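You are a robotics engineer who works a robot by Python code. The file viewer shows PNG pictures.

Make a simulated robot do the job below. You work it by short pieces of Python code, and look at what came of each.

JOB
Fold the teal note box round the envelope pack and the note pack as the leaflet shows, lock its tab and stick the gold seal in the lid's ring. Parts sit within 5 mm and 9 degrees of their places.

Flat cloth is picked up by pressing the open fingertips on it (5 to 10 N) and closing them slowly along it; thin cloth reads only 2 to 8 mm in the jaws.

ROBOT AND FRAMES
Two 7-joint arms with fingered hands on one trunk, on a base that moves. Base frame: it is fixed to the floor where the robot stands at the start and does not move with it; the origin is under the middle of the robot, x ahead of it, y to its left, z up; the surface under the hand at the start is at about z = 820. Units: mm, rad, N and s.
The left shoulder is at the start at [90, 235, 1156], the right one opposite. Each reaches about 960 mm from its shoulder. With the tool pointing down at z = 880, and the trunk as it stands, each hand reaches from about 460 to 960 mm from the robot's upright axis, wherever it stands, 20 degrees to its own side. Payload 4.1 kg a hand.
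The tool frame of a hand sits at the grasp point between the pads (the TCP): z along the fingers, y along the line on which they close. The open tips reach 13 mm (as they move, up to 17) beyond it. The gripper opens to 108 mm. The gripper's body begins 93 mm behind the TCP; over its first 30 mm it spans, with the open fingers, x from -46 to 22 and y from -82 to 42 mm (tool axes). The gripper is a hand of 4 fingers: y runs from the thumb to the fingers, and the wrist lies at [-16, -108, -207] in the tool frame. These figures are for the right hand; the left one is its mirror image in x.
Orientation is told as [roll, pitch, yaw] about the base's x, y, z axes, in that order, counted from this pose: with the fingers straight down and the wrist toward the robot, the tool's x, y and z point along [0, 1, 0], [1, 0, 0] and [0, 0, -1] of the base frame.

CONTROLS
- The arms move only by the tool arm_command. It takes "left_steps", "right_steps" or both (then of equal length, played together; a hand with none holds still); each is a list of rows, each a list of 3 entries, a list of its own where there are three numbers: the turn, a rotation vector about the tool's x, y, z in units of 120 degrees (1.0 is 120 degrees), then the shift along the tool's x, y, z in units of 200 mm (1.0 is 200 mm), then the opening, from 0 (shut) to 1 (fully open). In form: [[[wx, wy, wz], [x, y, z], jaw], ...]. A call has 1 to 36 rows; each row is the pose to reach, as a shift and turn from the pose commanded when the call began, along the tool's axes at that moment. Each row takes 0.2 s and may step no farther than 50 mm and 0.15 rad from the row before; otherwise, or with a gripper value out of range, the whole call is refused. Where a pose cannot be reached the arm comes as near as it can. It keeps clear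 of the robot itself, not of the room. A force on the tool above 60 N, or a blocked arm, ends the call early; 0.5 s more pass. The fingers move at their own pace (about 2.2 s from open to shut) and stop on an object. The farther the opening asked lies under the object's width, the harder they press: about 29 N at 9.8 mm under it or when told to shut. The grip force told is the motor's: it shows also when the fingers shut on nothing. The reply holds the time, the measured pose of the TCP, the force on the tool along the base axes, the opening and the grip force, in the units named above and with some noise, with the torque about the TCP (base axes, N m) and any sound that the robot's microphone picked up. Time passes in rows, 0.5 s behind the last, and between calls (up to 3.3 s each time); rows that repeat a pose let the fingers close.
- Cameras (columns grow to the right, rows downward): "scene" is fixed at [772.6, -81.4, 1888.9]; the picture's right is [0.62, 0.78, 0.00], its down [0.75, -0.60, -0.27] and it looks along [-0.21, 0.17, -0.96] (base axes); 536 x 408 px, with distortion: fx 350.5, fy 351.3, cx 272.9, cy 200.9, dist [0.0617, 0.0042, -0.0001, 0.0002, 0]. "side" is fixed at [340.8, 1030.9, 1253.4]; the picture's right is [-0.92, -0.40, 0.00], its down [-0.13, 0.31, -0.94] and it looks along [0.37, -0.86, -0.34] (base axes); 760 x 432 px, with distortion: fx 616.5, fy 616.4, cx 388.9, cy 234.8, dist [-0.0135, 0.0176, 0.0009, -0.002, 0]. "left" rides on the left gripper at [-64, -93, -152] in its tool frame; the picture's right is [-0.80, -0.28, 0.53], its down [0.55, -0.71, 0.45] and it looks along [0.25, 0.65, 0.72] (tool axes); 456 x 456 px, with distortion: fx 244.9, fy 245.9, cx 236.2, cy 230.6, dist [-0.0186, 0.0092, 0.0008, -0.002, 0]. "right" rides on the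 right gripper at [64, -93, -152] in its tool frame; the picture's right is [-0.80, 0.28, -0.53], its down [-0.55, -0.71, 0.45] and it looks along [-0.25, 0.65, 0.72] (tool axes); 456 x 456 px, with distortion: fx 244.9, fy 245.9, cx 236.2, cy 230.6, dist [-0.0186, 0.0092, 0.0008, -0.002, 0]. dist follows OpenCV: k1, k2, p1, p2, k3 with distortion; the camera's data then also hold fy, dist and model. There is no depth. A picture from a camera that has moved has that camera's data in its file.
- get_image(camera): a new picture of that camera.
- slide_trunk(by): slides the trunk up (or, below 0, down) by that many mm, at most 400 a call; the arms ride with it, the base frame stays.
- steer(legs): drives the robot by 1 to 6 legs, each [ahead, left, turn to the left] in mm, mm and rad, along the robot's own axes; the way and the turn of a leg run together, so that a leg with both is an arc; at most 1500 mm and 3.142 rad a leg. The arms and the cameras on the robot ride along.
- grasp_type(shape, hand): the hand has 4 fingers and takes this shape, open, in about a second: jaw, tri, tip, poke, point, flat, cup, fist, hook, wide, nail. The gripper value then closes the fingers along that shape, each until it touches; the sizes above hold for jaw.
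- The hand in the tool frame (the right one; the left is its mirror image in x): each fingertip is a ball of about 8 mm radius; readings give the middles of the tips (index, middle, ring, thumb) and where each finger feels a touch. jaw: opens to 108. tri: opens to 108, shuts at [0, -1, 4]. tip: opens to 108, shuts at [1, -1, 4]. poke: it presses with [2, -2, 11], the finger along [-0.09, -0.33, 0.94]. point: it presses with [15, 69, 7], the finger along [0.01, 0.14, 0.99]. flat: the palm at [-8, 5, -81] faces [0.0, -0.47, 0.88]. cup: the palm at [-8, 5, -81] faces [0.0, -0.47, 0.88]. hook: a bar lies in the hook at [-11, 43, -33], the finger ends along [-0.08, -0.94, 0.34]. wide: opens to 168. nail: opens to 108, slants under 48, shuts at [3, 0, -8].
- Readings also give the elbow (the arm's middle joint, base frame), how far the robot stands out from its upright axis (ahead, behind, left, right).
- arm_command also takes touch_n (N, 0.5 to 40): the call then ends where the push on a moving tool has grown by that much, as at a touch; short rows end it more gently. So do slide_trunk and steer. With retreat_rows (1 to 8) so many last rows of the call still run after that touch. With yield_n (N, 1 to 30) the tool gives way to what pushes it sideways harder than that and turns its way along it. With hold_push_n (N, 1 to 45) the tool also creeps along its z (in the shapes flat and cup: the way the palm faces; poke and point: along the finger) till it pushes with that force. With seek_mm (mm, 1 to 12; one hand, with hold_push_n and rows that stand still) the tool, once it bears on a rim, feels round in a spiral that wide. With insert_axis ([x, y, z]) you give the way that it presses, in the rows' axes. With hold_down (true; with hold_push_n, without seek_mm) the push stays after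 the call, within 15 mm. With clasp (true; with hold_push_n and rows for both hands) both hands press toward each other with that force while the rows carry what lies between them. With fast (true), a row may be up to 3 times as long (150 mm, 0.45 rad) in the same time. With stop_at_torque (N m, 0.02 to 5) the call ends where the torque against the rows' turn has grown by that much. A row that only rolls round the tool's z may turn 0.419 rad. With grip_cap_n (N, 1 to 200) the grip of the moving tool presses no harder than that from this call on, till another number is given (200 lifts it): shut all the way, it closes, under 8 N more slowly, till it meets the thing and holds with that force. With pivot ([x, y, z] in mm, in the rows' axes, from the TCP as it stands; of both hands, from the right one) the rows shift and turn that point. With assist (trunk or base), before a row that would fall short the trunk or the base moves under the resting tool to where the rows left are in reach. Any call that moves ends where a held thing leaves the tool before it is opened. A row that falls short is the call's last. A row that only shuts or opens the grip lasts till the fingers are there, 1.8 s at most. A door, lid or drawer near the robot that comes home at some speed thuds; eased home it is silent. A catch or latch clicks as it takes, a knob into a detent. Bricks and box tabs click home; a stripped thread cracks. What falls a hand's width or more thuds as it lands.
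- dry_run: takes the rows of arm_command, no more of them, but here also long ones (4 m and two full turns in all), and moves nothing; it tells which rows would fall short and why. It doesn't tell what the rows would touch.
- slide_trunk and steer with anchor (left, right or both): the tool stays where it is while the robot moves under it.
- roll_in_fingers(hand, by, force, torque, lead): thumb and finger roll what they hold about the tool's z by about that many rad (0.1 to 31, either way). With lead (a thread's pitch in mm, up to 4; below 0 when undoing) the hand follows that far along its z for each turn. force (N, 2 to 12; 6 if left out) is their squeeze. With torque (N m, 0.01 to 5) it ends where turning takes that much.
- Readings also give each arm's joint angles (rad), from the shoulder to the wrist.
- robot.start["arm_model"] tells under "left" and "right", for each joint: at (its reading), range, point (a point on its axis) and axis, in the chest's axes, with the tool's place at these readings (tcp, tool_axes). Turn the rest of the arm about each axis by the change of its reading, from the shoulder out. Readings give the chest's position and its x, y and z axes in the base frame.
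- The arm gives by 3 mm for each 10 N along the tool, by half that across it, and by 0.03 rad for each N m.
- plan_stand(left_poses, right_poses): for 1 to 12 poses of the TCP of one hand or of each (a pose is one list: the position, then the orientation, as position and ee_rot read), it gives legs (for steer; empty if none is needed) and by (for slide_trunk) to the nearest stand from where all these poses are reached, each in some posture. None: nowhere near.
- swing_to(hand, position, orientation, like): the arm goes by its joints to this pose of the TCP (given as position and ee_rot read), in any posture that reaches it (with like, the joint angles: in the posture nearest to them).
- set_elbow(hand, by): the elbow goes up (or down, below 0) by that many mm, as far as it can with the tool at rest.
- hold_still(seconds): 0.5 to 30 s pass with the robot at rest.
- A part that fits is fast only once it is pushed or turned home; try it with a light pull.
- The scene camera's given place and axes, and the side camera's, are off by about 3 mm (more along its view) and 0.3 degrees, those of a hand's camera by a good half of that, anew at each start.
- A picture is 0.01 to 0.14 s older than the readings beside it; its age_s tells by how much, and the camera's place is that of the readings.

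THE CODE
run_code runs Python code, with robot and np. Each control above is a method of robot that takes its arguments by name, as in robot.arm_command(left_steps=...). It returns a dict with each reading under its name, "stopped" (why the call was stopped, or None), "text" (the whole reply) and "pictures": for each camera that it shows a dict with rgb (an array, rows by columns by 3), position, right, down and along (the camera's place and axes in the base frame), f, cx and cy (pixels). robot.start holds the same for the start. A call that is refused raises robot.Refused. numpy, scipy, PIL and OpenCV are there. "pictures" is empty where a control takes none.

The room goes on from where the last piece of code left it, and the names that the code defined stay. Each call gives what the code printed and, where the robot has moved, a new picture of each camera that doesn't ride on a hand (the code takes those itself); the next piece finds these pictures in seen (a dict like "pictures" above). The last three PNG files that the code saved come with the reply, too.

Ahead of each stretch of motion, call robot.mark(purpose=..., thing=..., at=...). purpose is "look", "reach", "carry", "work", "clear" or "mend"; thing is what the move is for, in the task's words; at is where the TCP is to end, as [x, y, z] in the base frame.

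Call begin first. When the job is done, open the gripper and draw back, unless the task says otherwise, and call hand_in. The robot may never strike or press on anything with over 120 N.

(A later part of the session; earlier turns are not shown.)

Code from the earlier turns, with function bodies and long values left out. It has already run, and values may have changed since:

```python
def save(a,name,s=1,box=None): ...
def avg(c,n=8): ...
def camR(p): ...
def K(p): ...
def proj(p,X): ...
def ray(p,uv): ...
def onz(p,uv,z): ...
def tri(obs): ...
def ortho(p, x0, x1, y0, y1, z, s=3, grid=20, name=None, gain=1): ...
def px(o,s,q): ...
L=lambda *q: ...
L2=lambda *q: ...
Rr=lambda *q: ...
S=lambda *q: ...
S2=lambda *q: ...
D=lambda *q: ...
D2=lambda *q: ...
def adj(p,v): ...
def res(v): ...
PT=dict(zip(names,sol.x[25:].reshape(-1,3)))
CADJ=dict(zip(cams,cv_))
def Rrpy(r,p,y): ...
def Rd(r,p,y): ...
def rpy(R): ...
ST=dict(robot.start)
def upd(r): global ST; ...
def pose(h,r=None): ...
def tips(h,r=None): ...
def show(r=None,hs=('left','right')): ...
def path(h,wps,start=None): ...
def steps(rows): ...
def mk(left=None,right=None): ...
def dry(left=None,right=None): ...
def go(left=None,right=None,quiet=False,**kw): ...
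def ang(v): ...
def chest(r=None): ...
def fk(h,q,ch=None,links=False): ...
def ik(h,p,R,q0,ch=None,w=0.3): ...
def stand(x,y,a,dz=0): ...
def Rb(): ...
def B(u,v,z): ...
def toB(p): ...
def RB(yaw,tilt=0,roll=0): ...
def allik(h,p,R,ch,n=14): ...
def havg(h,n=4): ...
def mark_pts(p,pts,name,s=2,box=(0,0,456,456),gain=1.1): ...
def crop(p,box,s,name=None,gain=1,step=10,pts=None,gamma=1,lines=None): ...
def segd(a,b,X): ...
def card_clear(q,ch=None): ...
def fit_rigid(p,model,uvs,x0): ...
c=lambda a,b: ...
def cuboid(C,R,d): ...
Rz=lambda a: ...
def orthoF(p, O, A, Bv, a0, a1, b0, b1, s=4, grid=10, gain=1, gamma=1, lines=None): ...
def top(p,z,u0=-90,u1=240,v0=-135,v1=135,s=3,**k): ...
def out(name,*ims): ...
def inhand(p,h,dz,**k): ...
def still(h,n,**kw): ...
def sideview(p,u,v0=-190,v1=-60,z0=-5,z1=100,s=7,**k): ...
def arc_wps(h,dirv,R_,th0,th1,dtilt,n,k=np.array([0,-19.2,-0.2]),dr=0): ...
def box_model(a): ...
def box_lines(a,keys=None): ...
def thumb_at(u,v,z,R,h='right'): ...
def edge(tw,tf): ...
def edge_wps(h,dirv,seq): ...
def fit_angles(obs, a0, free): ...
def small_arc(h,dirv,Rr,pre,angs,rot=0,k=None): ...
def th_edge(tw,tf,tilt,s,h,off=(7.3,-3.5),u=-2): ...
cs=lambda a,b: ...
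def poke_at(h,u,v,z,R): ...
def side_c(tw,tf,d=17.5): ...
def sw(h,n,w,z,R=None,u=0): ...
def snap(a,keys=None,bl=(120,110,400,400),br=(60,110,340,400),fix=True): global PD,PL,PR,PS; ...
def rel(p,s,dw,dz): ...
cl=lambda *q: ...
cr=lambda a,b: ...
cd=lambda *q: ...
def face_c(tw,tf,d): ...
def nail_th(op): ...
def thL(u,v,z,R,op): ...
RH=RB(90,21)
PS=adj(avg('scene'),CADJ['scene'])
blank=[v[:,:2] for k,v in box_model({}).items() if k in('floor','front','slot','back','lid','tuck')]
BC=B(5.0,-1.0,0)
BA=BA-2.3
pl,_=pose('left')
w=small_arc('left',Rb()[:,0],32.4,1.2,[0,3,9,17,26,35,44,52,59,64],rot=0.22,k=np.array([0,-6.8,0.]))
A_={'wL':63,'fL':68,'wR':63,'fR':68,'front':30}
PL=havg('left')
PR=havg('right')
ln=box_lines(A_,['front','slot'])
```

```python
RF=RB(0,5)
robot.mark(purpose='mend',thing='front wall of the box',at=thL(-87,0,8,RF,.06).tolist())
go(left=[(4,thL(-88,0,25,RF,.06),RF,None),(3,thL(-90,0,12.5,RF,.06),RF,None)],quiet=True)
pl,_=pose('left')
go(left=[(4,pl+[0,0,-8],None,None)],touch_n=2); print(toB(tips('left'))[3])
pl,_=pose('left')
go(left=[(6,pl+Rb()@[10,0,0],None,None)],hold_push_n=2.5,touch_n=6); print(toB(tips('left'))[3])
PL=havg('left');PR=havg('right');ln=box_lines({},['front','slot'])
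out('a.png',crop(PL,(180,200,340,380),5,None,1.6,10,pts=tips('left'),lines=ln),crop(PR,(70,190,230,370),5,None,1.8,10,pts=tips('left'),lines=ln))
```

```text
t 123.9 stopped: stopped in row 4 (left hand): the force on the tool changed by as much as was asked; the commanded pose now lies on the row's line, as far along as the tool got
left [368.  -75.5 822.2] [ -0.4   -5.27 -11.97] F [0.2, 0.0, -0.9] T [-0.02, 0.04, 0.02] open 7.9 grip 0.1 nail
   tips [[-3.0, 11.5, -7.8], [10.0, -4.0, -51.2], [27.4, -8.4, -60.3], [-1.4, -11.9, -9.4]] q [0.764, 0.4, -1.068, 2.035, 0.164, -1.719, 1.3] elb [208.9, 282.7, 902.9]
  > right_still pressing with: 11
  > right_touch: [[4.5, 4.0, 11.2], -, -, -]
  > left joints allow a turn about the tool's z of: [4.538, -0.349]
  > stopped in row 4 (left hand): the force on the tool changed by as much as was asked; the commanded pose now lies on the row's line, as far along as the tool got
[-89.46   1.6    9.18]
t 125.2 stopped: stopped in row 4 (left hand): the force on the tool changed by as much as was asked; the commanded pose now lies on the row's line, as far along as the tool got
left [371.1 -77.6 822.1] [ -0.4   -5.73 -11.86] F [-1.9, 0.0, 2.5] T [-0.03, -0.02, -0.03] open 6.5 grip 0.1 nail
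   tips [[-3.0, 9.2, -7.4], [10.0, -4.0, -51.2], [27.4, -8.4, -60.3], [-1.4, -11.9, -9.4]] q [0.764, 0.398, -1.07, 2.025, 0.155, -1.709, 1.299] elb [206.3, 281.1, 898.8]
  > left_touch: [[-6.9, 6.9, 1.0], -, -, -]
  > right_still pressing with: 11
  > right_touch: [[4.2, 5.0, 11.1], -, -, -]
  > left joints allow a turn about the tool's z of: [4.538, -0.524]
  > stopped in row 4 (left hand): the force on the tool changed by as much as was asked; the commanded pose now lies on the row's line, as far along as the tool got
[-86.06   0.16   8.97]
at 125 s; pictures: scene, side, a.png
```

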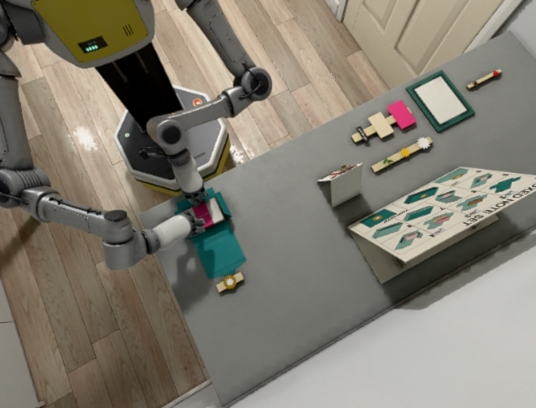

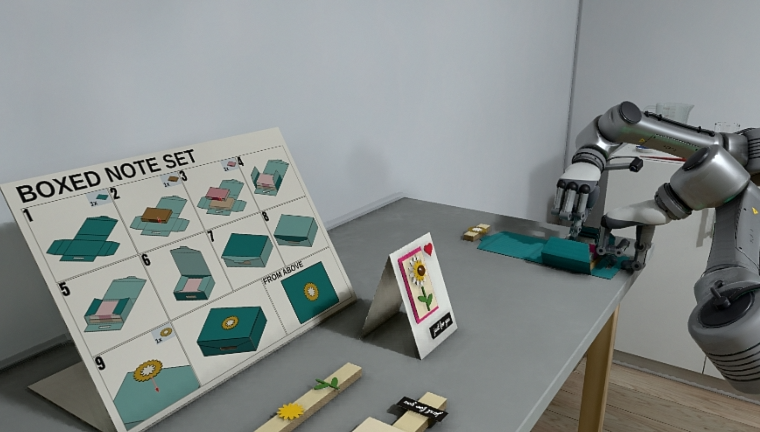

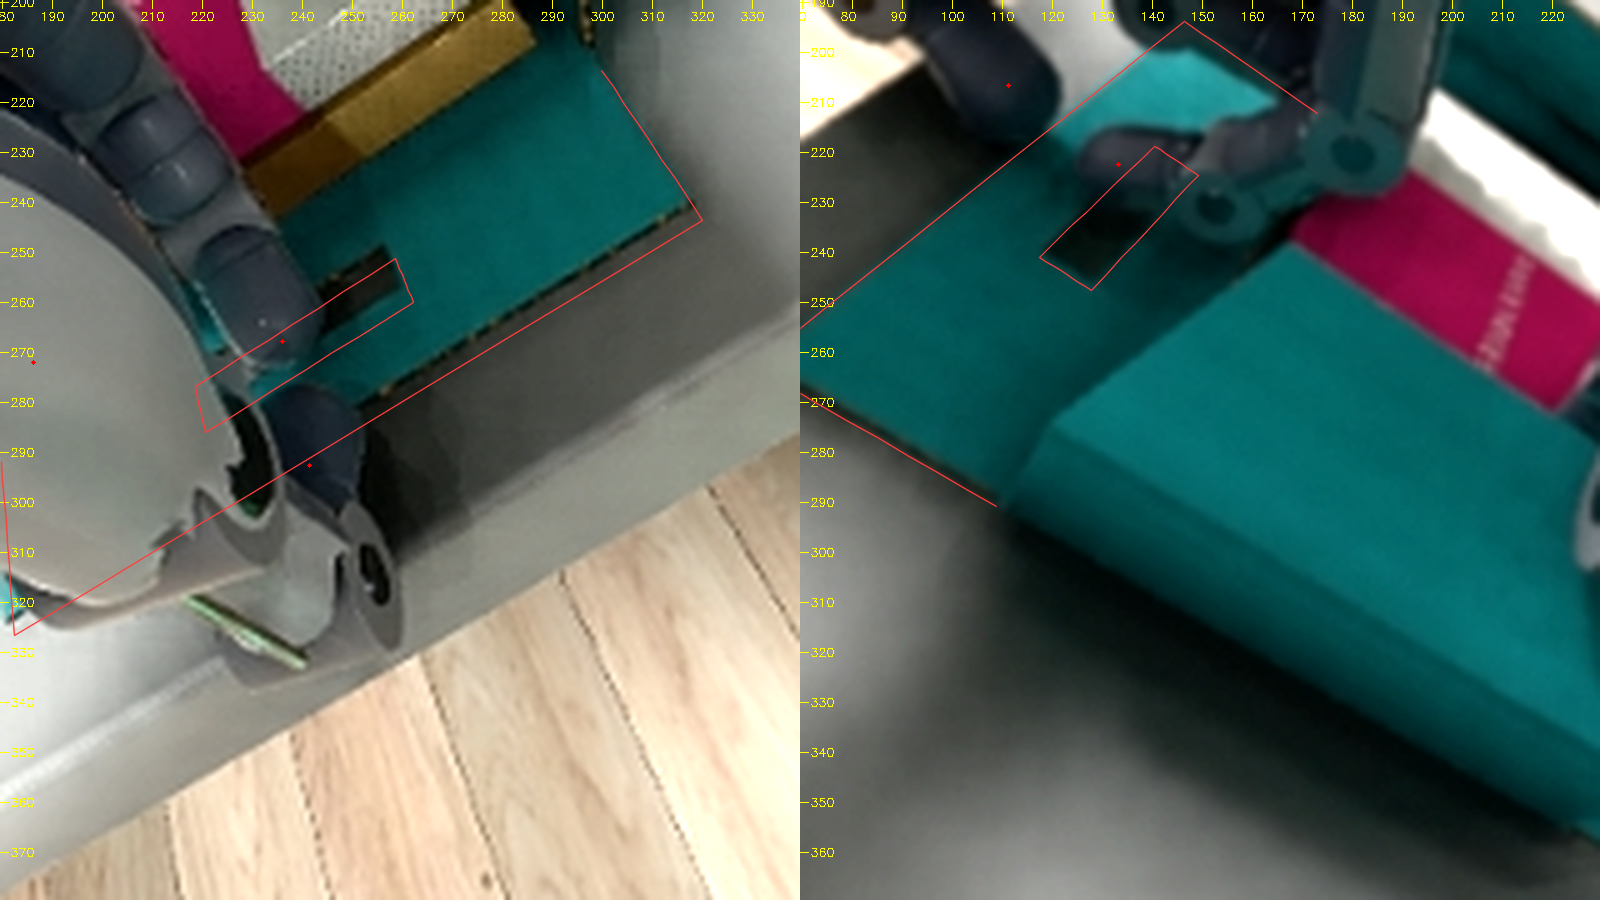

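```python
PS=adj(avg('scene'),CADJ['scene']);PD=adj(avg('side'),CADJ['side'])
env=[[(38.5,55.5),(38.5,-55.5),(-38.5,-55.5),(-38.5,55.5),(38.5,55.5)]]; nt=[[(37.2,52.3),(37.2,-52.3),(-37.2,-52.3),(-37.2,52.3),(37.2,52.3)]]
out('a.png',top(PL,0.3,-100,230,-100,100,3,gain=1.6,lines=blank+env),top(PR,0.3,-100,230,-100,100,3,gain=1.6,lines=blank+env),top(PS,0.3,-100,230,-100,100,3,gain=1.3,lines=blank))
out('b.png',top(PL,26.3,-60,60,-80,80,4,gain=1.6,lines=nt),top(PR,26.3,-60,60,-80,80,4,gain=1.6,lines=nt))
crop(PD,(455,200,660,300),7,'s.png',1.5,lines=box_lines({'wL':63,'fL':68,'wR':63,'fR':68}))
```

```text
at 125 s; pictures: a.png, b.png, s.png
```

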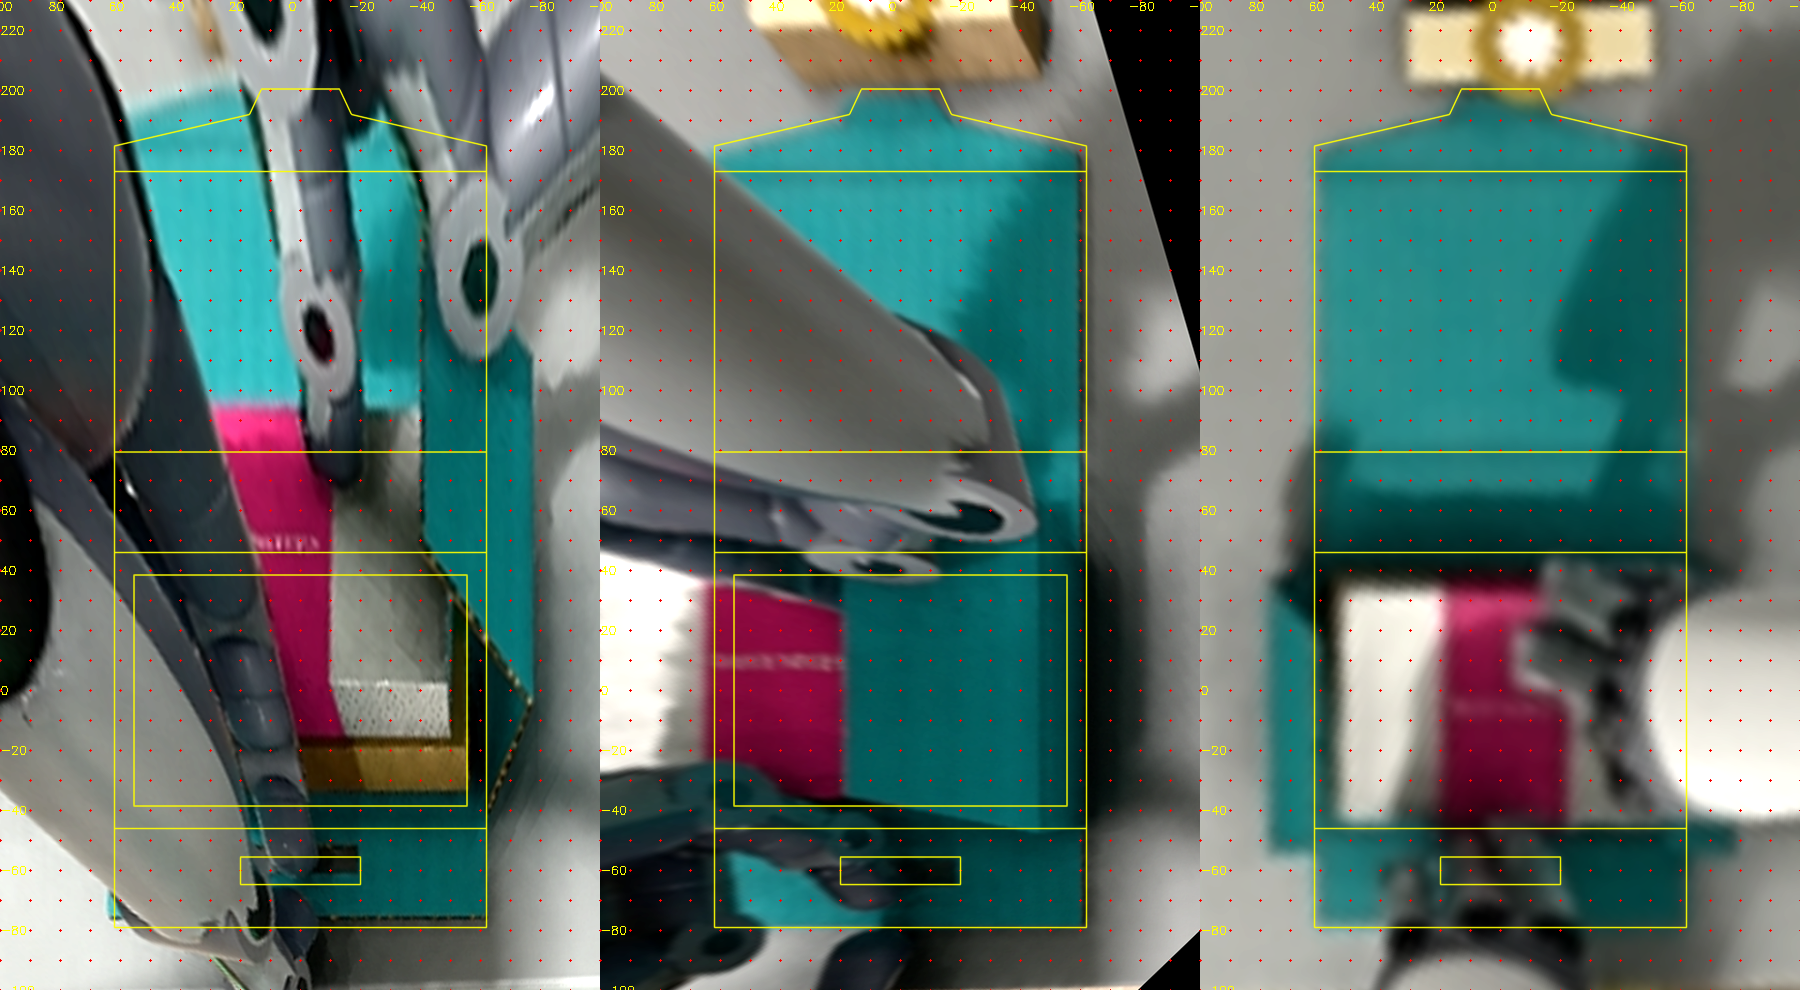

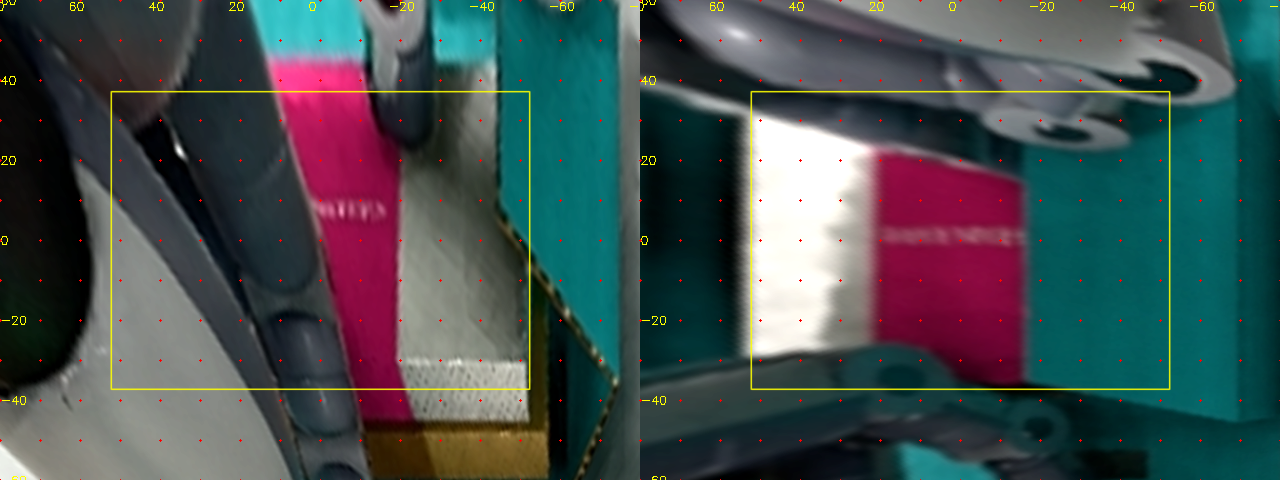

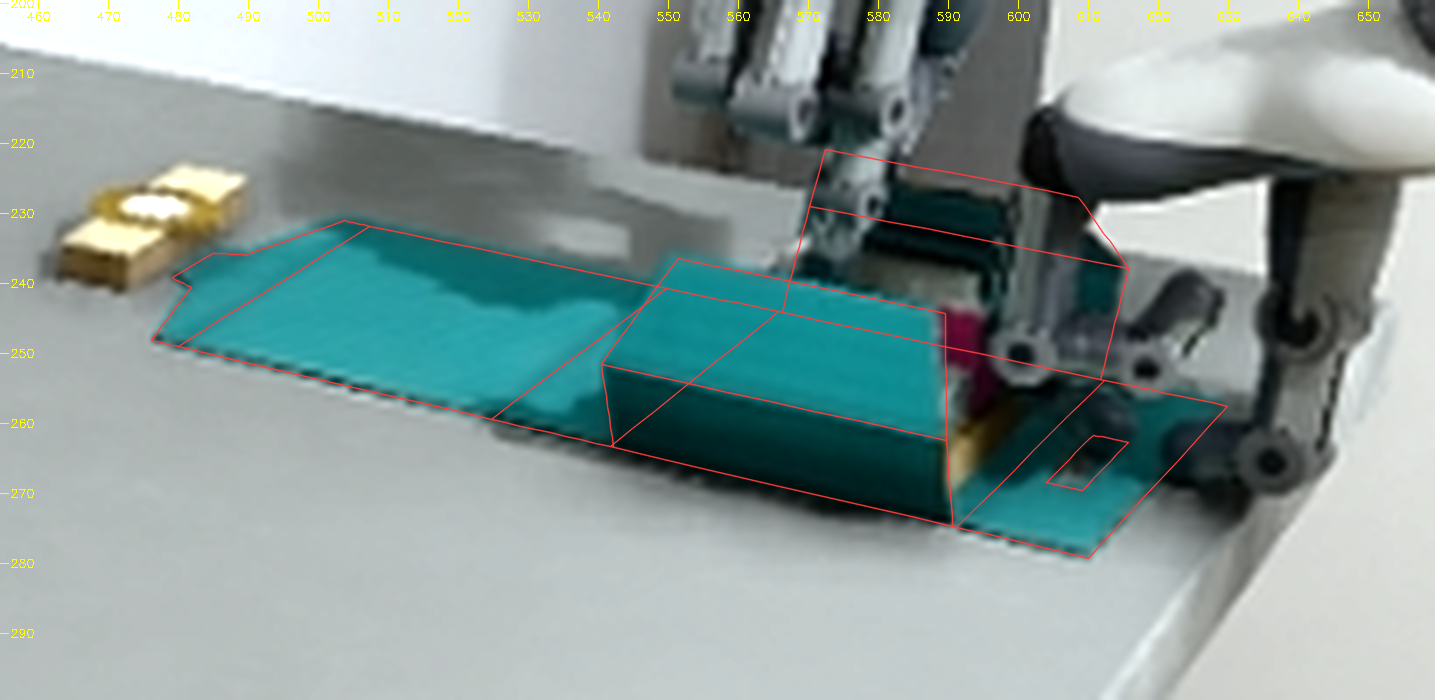

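```python
pl,_=pose('left')
robot.mark(purpose='work',thing='front wall of the box',at=(pl+Rb()@[6,0,-1]).tolist())
go(left=[(2,pl+Rb()@[2.5,0,1.2],None,.11),(1,pl+Rb()@[4,0,0.6],None,.11)],quiet=True)
pl,_=pose('left')
go(left=[(2,pl+Rb()@[0.5,0,0],None,None),(5,pl+Rb()@[7,0,0],None,None)],hold_push_n=2.5,touch_n=6); print(toB(tips('left'))[[0,3]])
PL=havg('left');PR=havg('right');ln=box_lines({},['front','slot'])
out('a.png',crop(PL,(180,200,340,380),5,None,1.6,10,pts=tips('left'),lines=ln),crop(PR,(70,170,230,350),5,None,2.0,10,pts=tips('left'),lines=ln))
```

```text
t 127.8 stopped: None
left [379.2 -79.  823. ] [ -0.4   -5.84 -11.92] F [-6.9, 2.9, 2.4] T [-0.09, -0.28, 0.06] open 12.1 grip 0.1 nail
   tips [[-1.6, 13.4, -6.6], [10.0, -4.0, -51.2], [27.4, -8.4, -60.3], [-0.9, -14.5, -9.9]] q [0.775, 0.396, -1.061, 2.004, 0.162, -1.695, 1.29] elb [207.4, 281.2, 903.9]
  > left_touch: [[-1.9, 38.8, -17.8], -, -, -]
  > right_still pressing with: 11
  > right_touch: [[4.0, 6.9, 11.3], -, -, -]
  > left joints allow a turn about the tool's z of: [4.538, -0.524]
[[-52.41   0.31   9.64]
 [-80.5    0.99  10.08]]
at 128 s; pictures: scene, side, a.png
```

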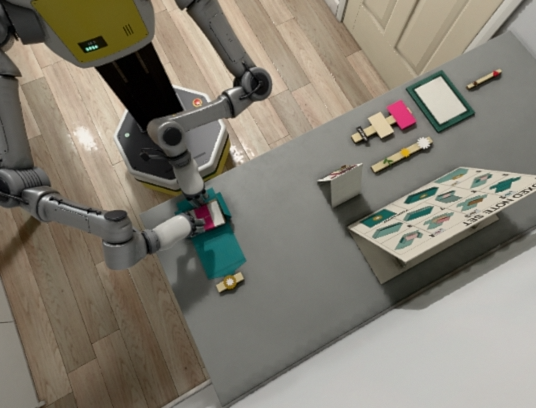

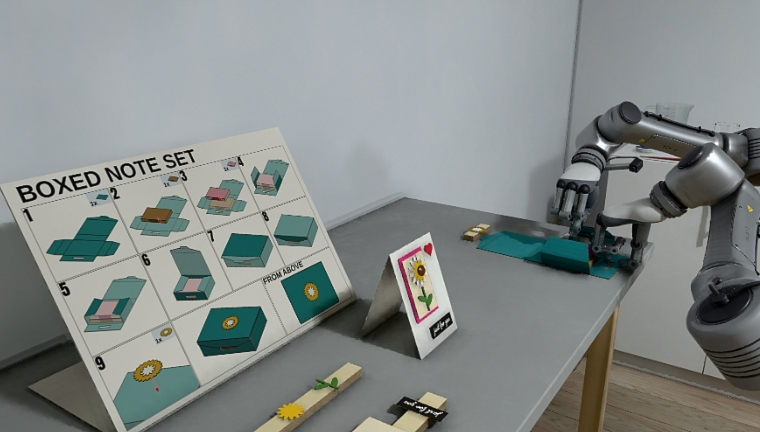

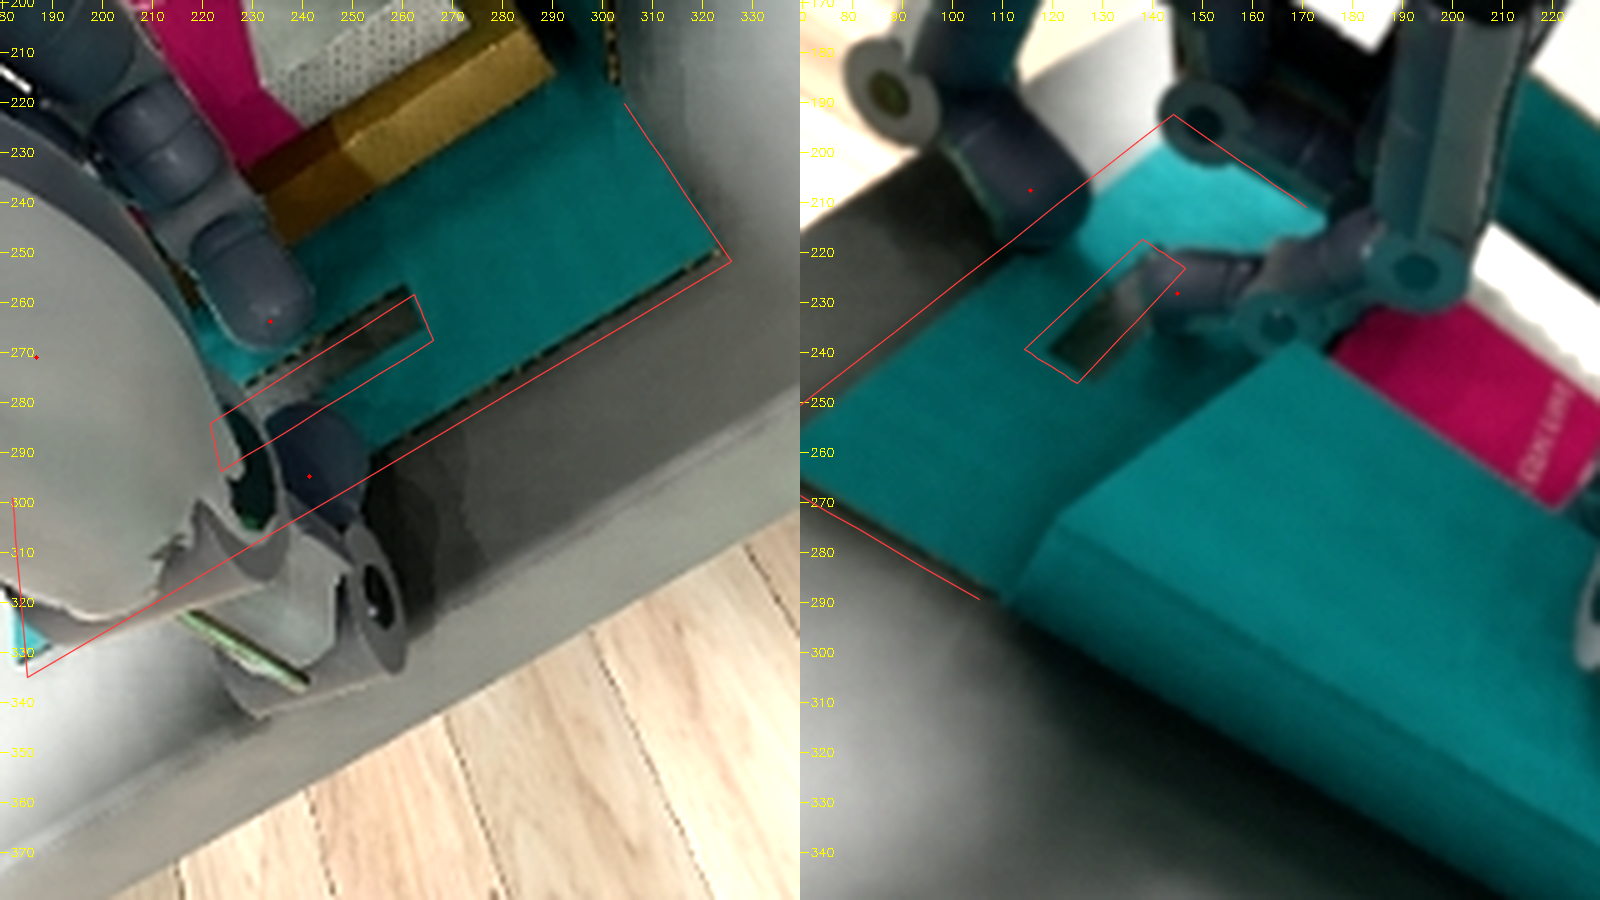

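```python
pl,_=pose('left')
robot.mark(purpose='mend',thing='front wall of the box',at=(pl+Rb()@[-18,0,16]).tolist())
go(left=[(2,pl+Rb()@[-7,0,4],None,None),(2,pl+Rb()@[-18,0,16],None,None)]); show(hs=['right'])
PL=havg('left');PR=havg('right');PS=adj(avg('scene'),CADJ['scene']);PD=adj(avg('side'),CADJ['side'])
out('a.png',top(PL,0.3,-100,230,-100,100,3,gain=1.6,lines=blank+env),top(PR,0.3,-100,230,-100,100,3,gain=1.6,lines=blank+env),top(PS,0.3,-100,230,-100,100,3,gain=1.3,lines=blank))
out('b.png',top(PL,26.3,-60,60,-80,80,4,gain=1.6,lines=nt),top(PR,26.3,-60,60,-80,80,4,gain=1.6,lines=nt))
crop(PD,(455,200,660,300),7,'s.png',1.5,lines=box_lines({'wL':63,'fL':68,'wR':63,'fR':68}),pts=[PT[k] for k in PT if k.startswith('bat')])
```

```text
t 129.0 stopped: None
left [363.8 -75.  838.6] [ -0.46  -5.44 -11.92] F [0.3, -0.5, -1.2] T [-0.03, 0.01, 0.02] open 12.5 grip 0.0 nail
   tips [[-2.7, 14.3, -7.4], [10.0, -4.0, -51.2], [27.4, -8.4, -60.3], [-0.9, -14.5, -9.9]] q [0.773, 0.394, -1.049, 2.072, 0.171, -1.765, 1.29] elb [207.4, 281.2, 903.9]
  > right_still pressing with: 11
  > right_touch: [[3.9, 6.5, 10.7], -, -, -]
  > left joints allow a turn about the tool's z of: [4.538, -0.349]
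t 129.0 stopped: None
right [ 459.8 -126.   856. ] [ -0.11 -21.54  80.33] F [0.9, -1.0, 12.2] T [0.09, 0.01, -0.02] open 0.1 grip 0.1 poke
   tips [[1.8, 3.8, 4.1], [-9.8, -3.7, -50.8], [-27.3, -6.7, -58.7], [6.1, -2.6, -44.7]] q [0.906, 0.576, -0.637, 1.457, 1.749, -1.15, -0.887] elb [121.4, -422.5, 975.6]
  > right_still pressing with: 11
  > right_touch: [[3.9, 6.5, 10.7], -, -, -]
  > left joints allow a turn about the tool's z of: [4.538, -0.349]
at 129 s; pictures: scene, side, a.png, b.png, s.png
```

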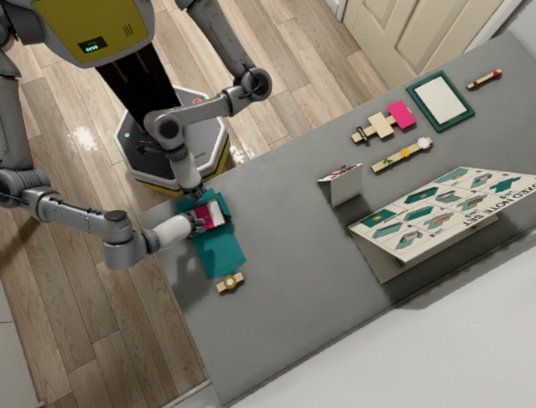

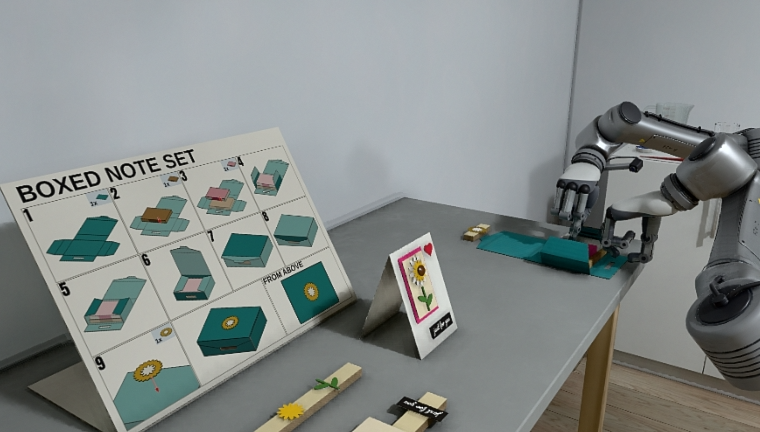

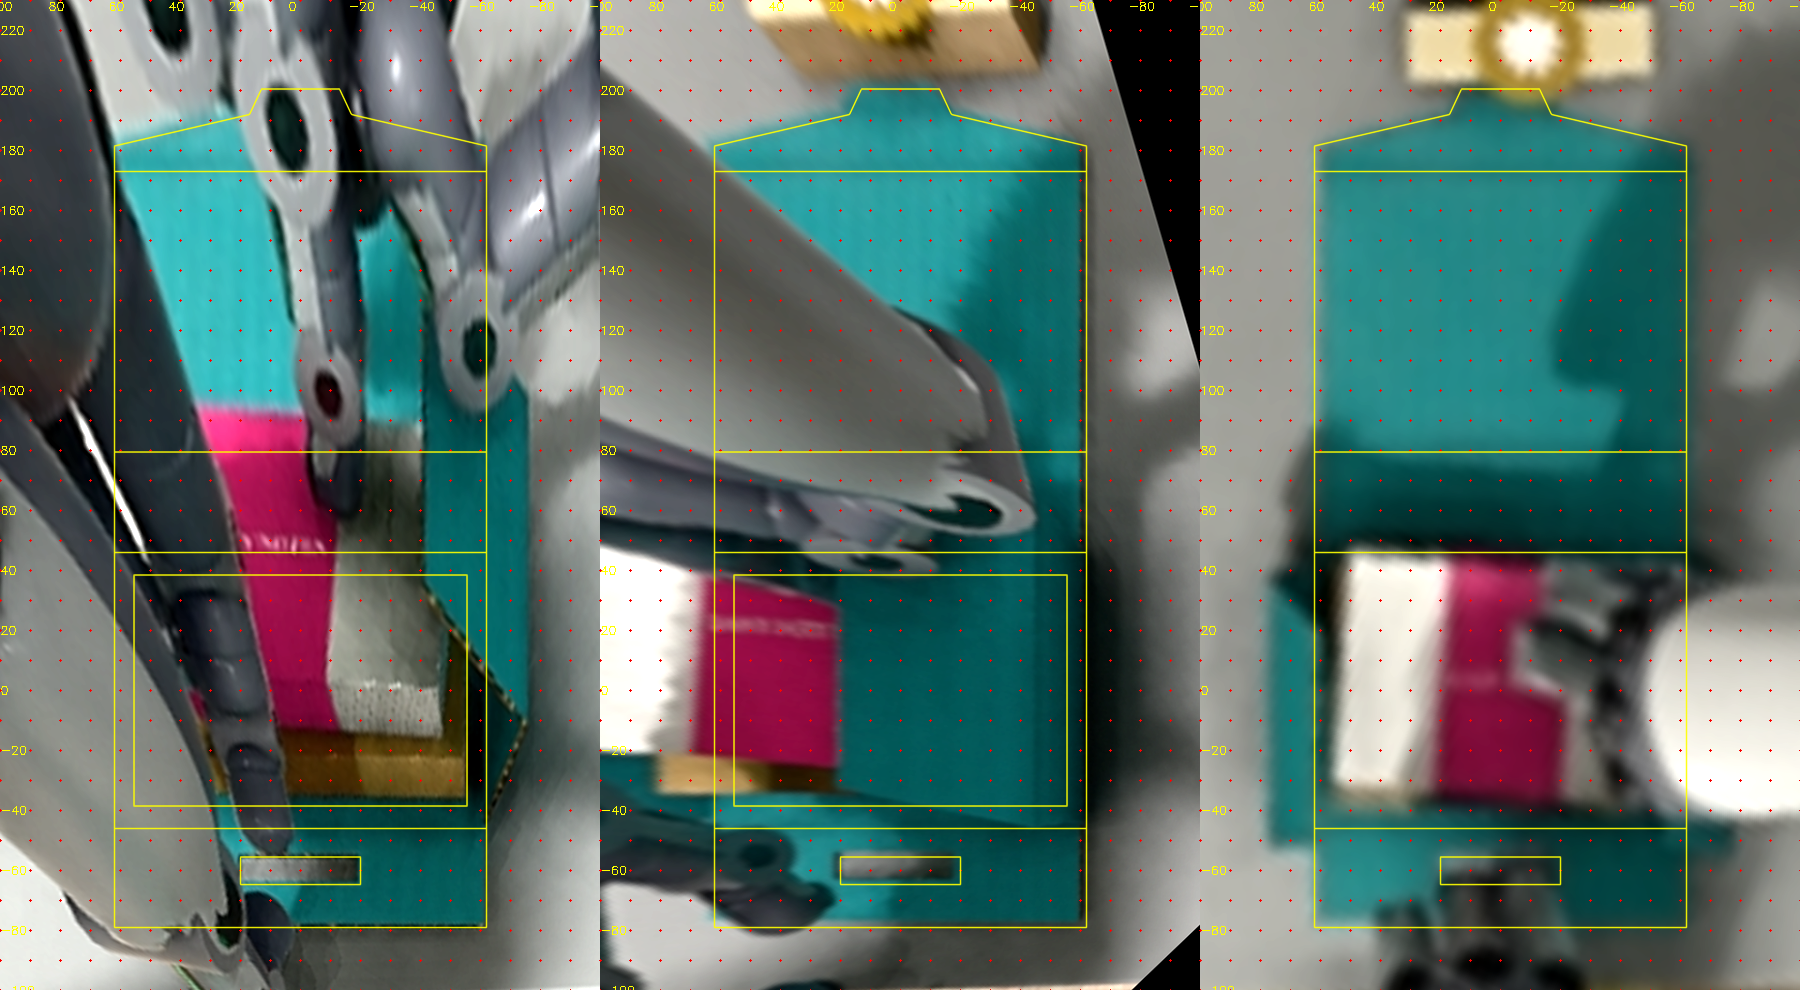

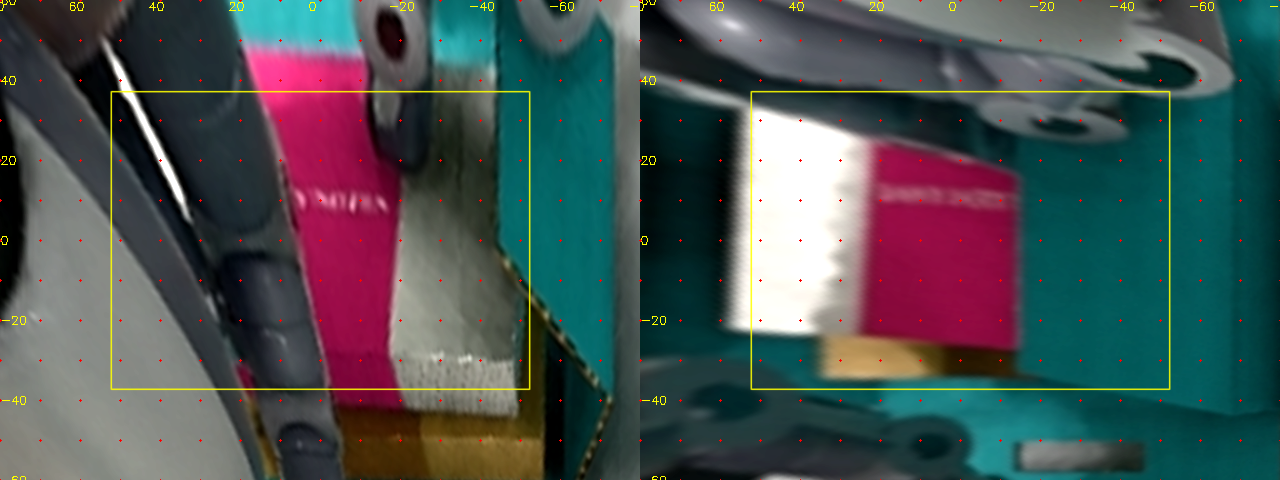

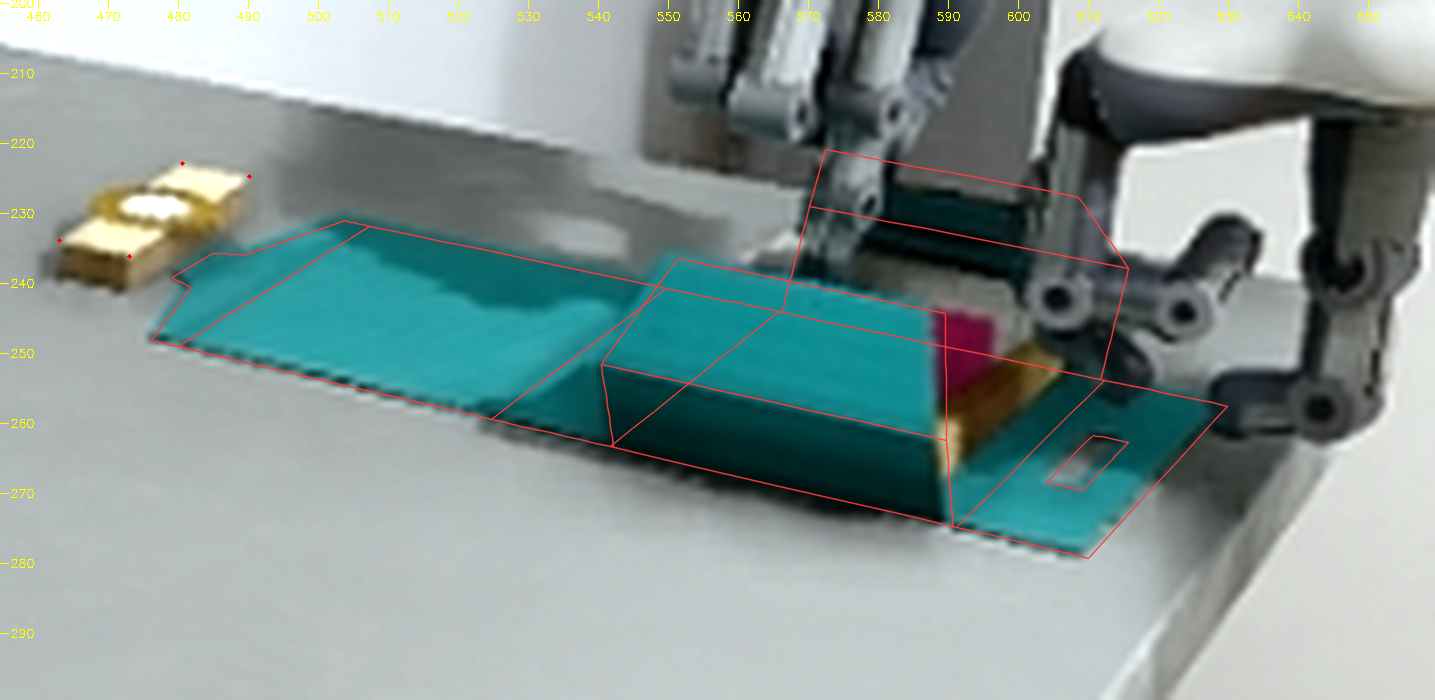

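```python
BC=B(1.0,0,0)
RF=RB(0,6)
robot.mark(purpose='mend',thing='front wall of the box',at=thL(-88,0,8,RF,.14).tolist())
go(left=[(3,thL(-88.6,0,13,RF,.14),RF,.14),(1,None,None,None)],quiet=True)
pl,_=pose('left')
go(left=[(4,pl+[0,0,-8],None,None)],touch_n=2.5); print(toB(tips('left'))[[0,3]])
PL=havg('left');PR=havg('right');ln=box_lines({},['front','slot'])
out('a.png',crop(PL,(180,200,340,380),5,None,1.6,10,pts=tips('left'),lines=ln),crop(PR,(70,170,230,350),5,None,2.0,10,pts=tips('left'),lines=ln))
```

```text
t 131.5 stopped: stopped in row 4 (left hand): the force on the tool changed by as much as was asked; the commanded pose now lies on the row's line, as far along as the tool got
left [372.9 -79.6 819.5] [ -0.06  -6.13 -12.03] F [0.2, 0.3, 1.0] T [0.01, 0.03, -0.01] open 14.4 grip 0.0 nail
   tips [[-1.9, 14.8, -7.0], [10.0, -4.0, -51.2], [27.4, -8.4, -60.3], [-0.2, -15.4, -8.7]] q [0.761, 0.391, -1.068, 2.016, 0.14, -1.709, 1.29] elb [203.8, 279.8, 897.9]
  > left_touch: [-, -, -, [-4.5, -13.2, 0.1]]
  > right_still pressing with: 11
  > right_touch: [[3.7, 7.0, 10.8], -, -, -]
  > left joints allow a turn about the tool's z of: [4.538, -0.349]
  > stopped in row 4 (left hand): the force on the tool changed by as much as was asked; the commanded pose now lies on the row's line, as far along as the tool got
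[[-58.14  -1.96   6.74]
 [-88.34  -0.24   5.21]]
at 132 s; pictures: scene, side, a.png
```

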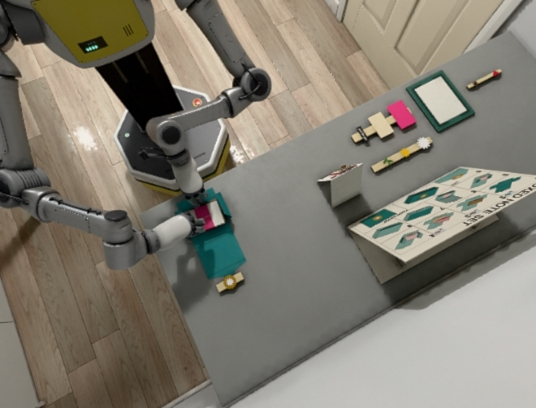

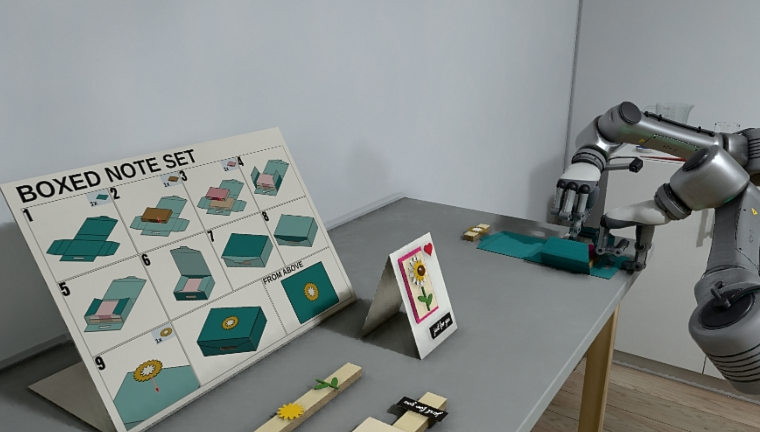

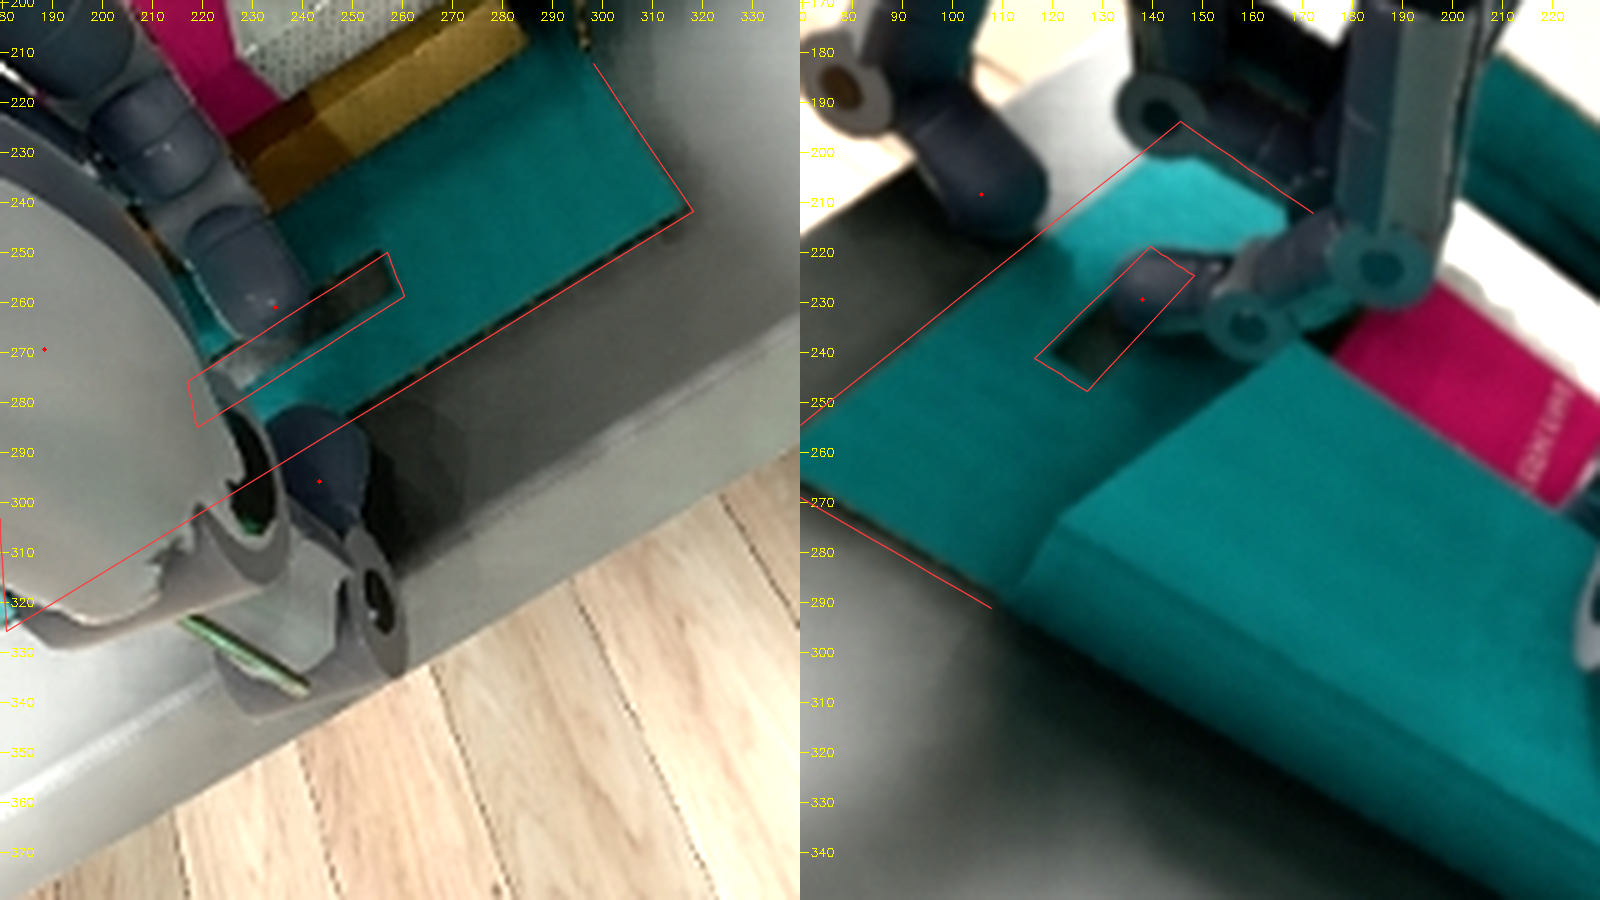

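```python
pl,_=pose('left')
robot.mark(purpose='work',thing='front wall of the box',at=(pl+Rb()@[20,0,27]).tolist())
go(left=[(6,pl+Rb()@[7,0,0],None,None)],hold_push_n=1.5,touch_n=5); print(toB(tips('left'))[[0,3]])
t=ST.get('left_touch'); ok=ST['stopped'] and t and t[0] is None and t[3] is not None
if ok:
    w=small_arc('left',Rb()[:,0],32.4,1.4,[0,3,9,17,26,35,44,52,59,64])
    go(left=w,touch_n=10); print(toB(tips('left'))[3])
PL=havg('left');PR=havg('right');ln=box_lines({'front':20},['front','slot'])
out('a.png',crop(PL,(180,200,380,400),4,None,1.4,10,pts=tips('left'),lines=ln),crop(PR,(50,130,250,330),4,None,1.6,10,pts=tips('left'),lines=ln))
crop(adj(avg('side',4),CADJ['side']),(570,200,670,300),8,'s.png',1.5,lines=ln)
```

```text
t 133.2 stopped: stopped in row 6 (left hand): the force on the tool changed by as much as was asked; the commanded pose now lies on the row's line, as far along as the tool got
left [376.6 -80.3 822.6] [  0.    -6.3  -11.97] F [-2.4, 0.0, 2.8] T [-0.03, -0.13, -0.04] open 14.6 grip 0.1 nail
   tips [[-1.9, 14.8, -7.0], [10.0, -4.0, -51.2], [27.4, -8.4, -60.3], [-1.4, -16.1, -9.1]] q [0.766, 0.389, -1.063, 2.007, 0.143, -1.702, 1.285] elb [207.5, 279.1, 900.2]
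  > left_touch: [[0.0, 36.2, -15.3], -, -, -]
  > right_still pressing with: 11
  > right_touch: [[3.5, 6.1, 11.4], -, -, -]
  > left joints allow a turn about the tool's z of: [4.538, -0.524]
  > stopped in row 6 (left hand): the force on the tool changed by as much as was asked; the commanded pose now lies on the row's line, as far along as the tool got
[[-54.39  -1.87   9.88]
 [-85.34  -1.38   8.58]]
at 133 s; pictures: scene, side, a.png, s.png
```

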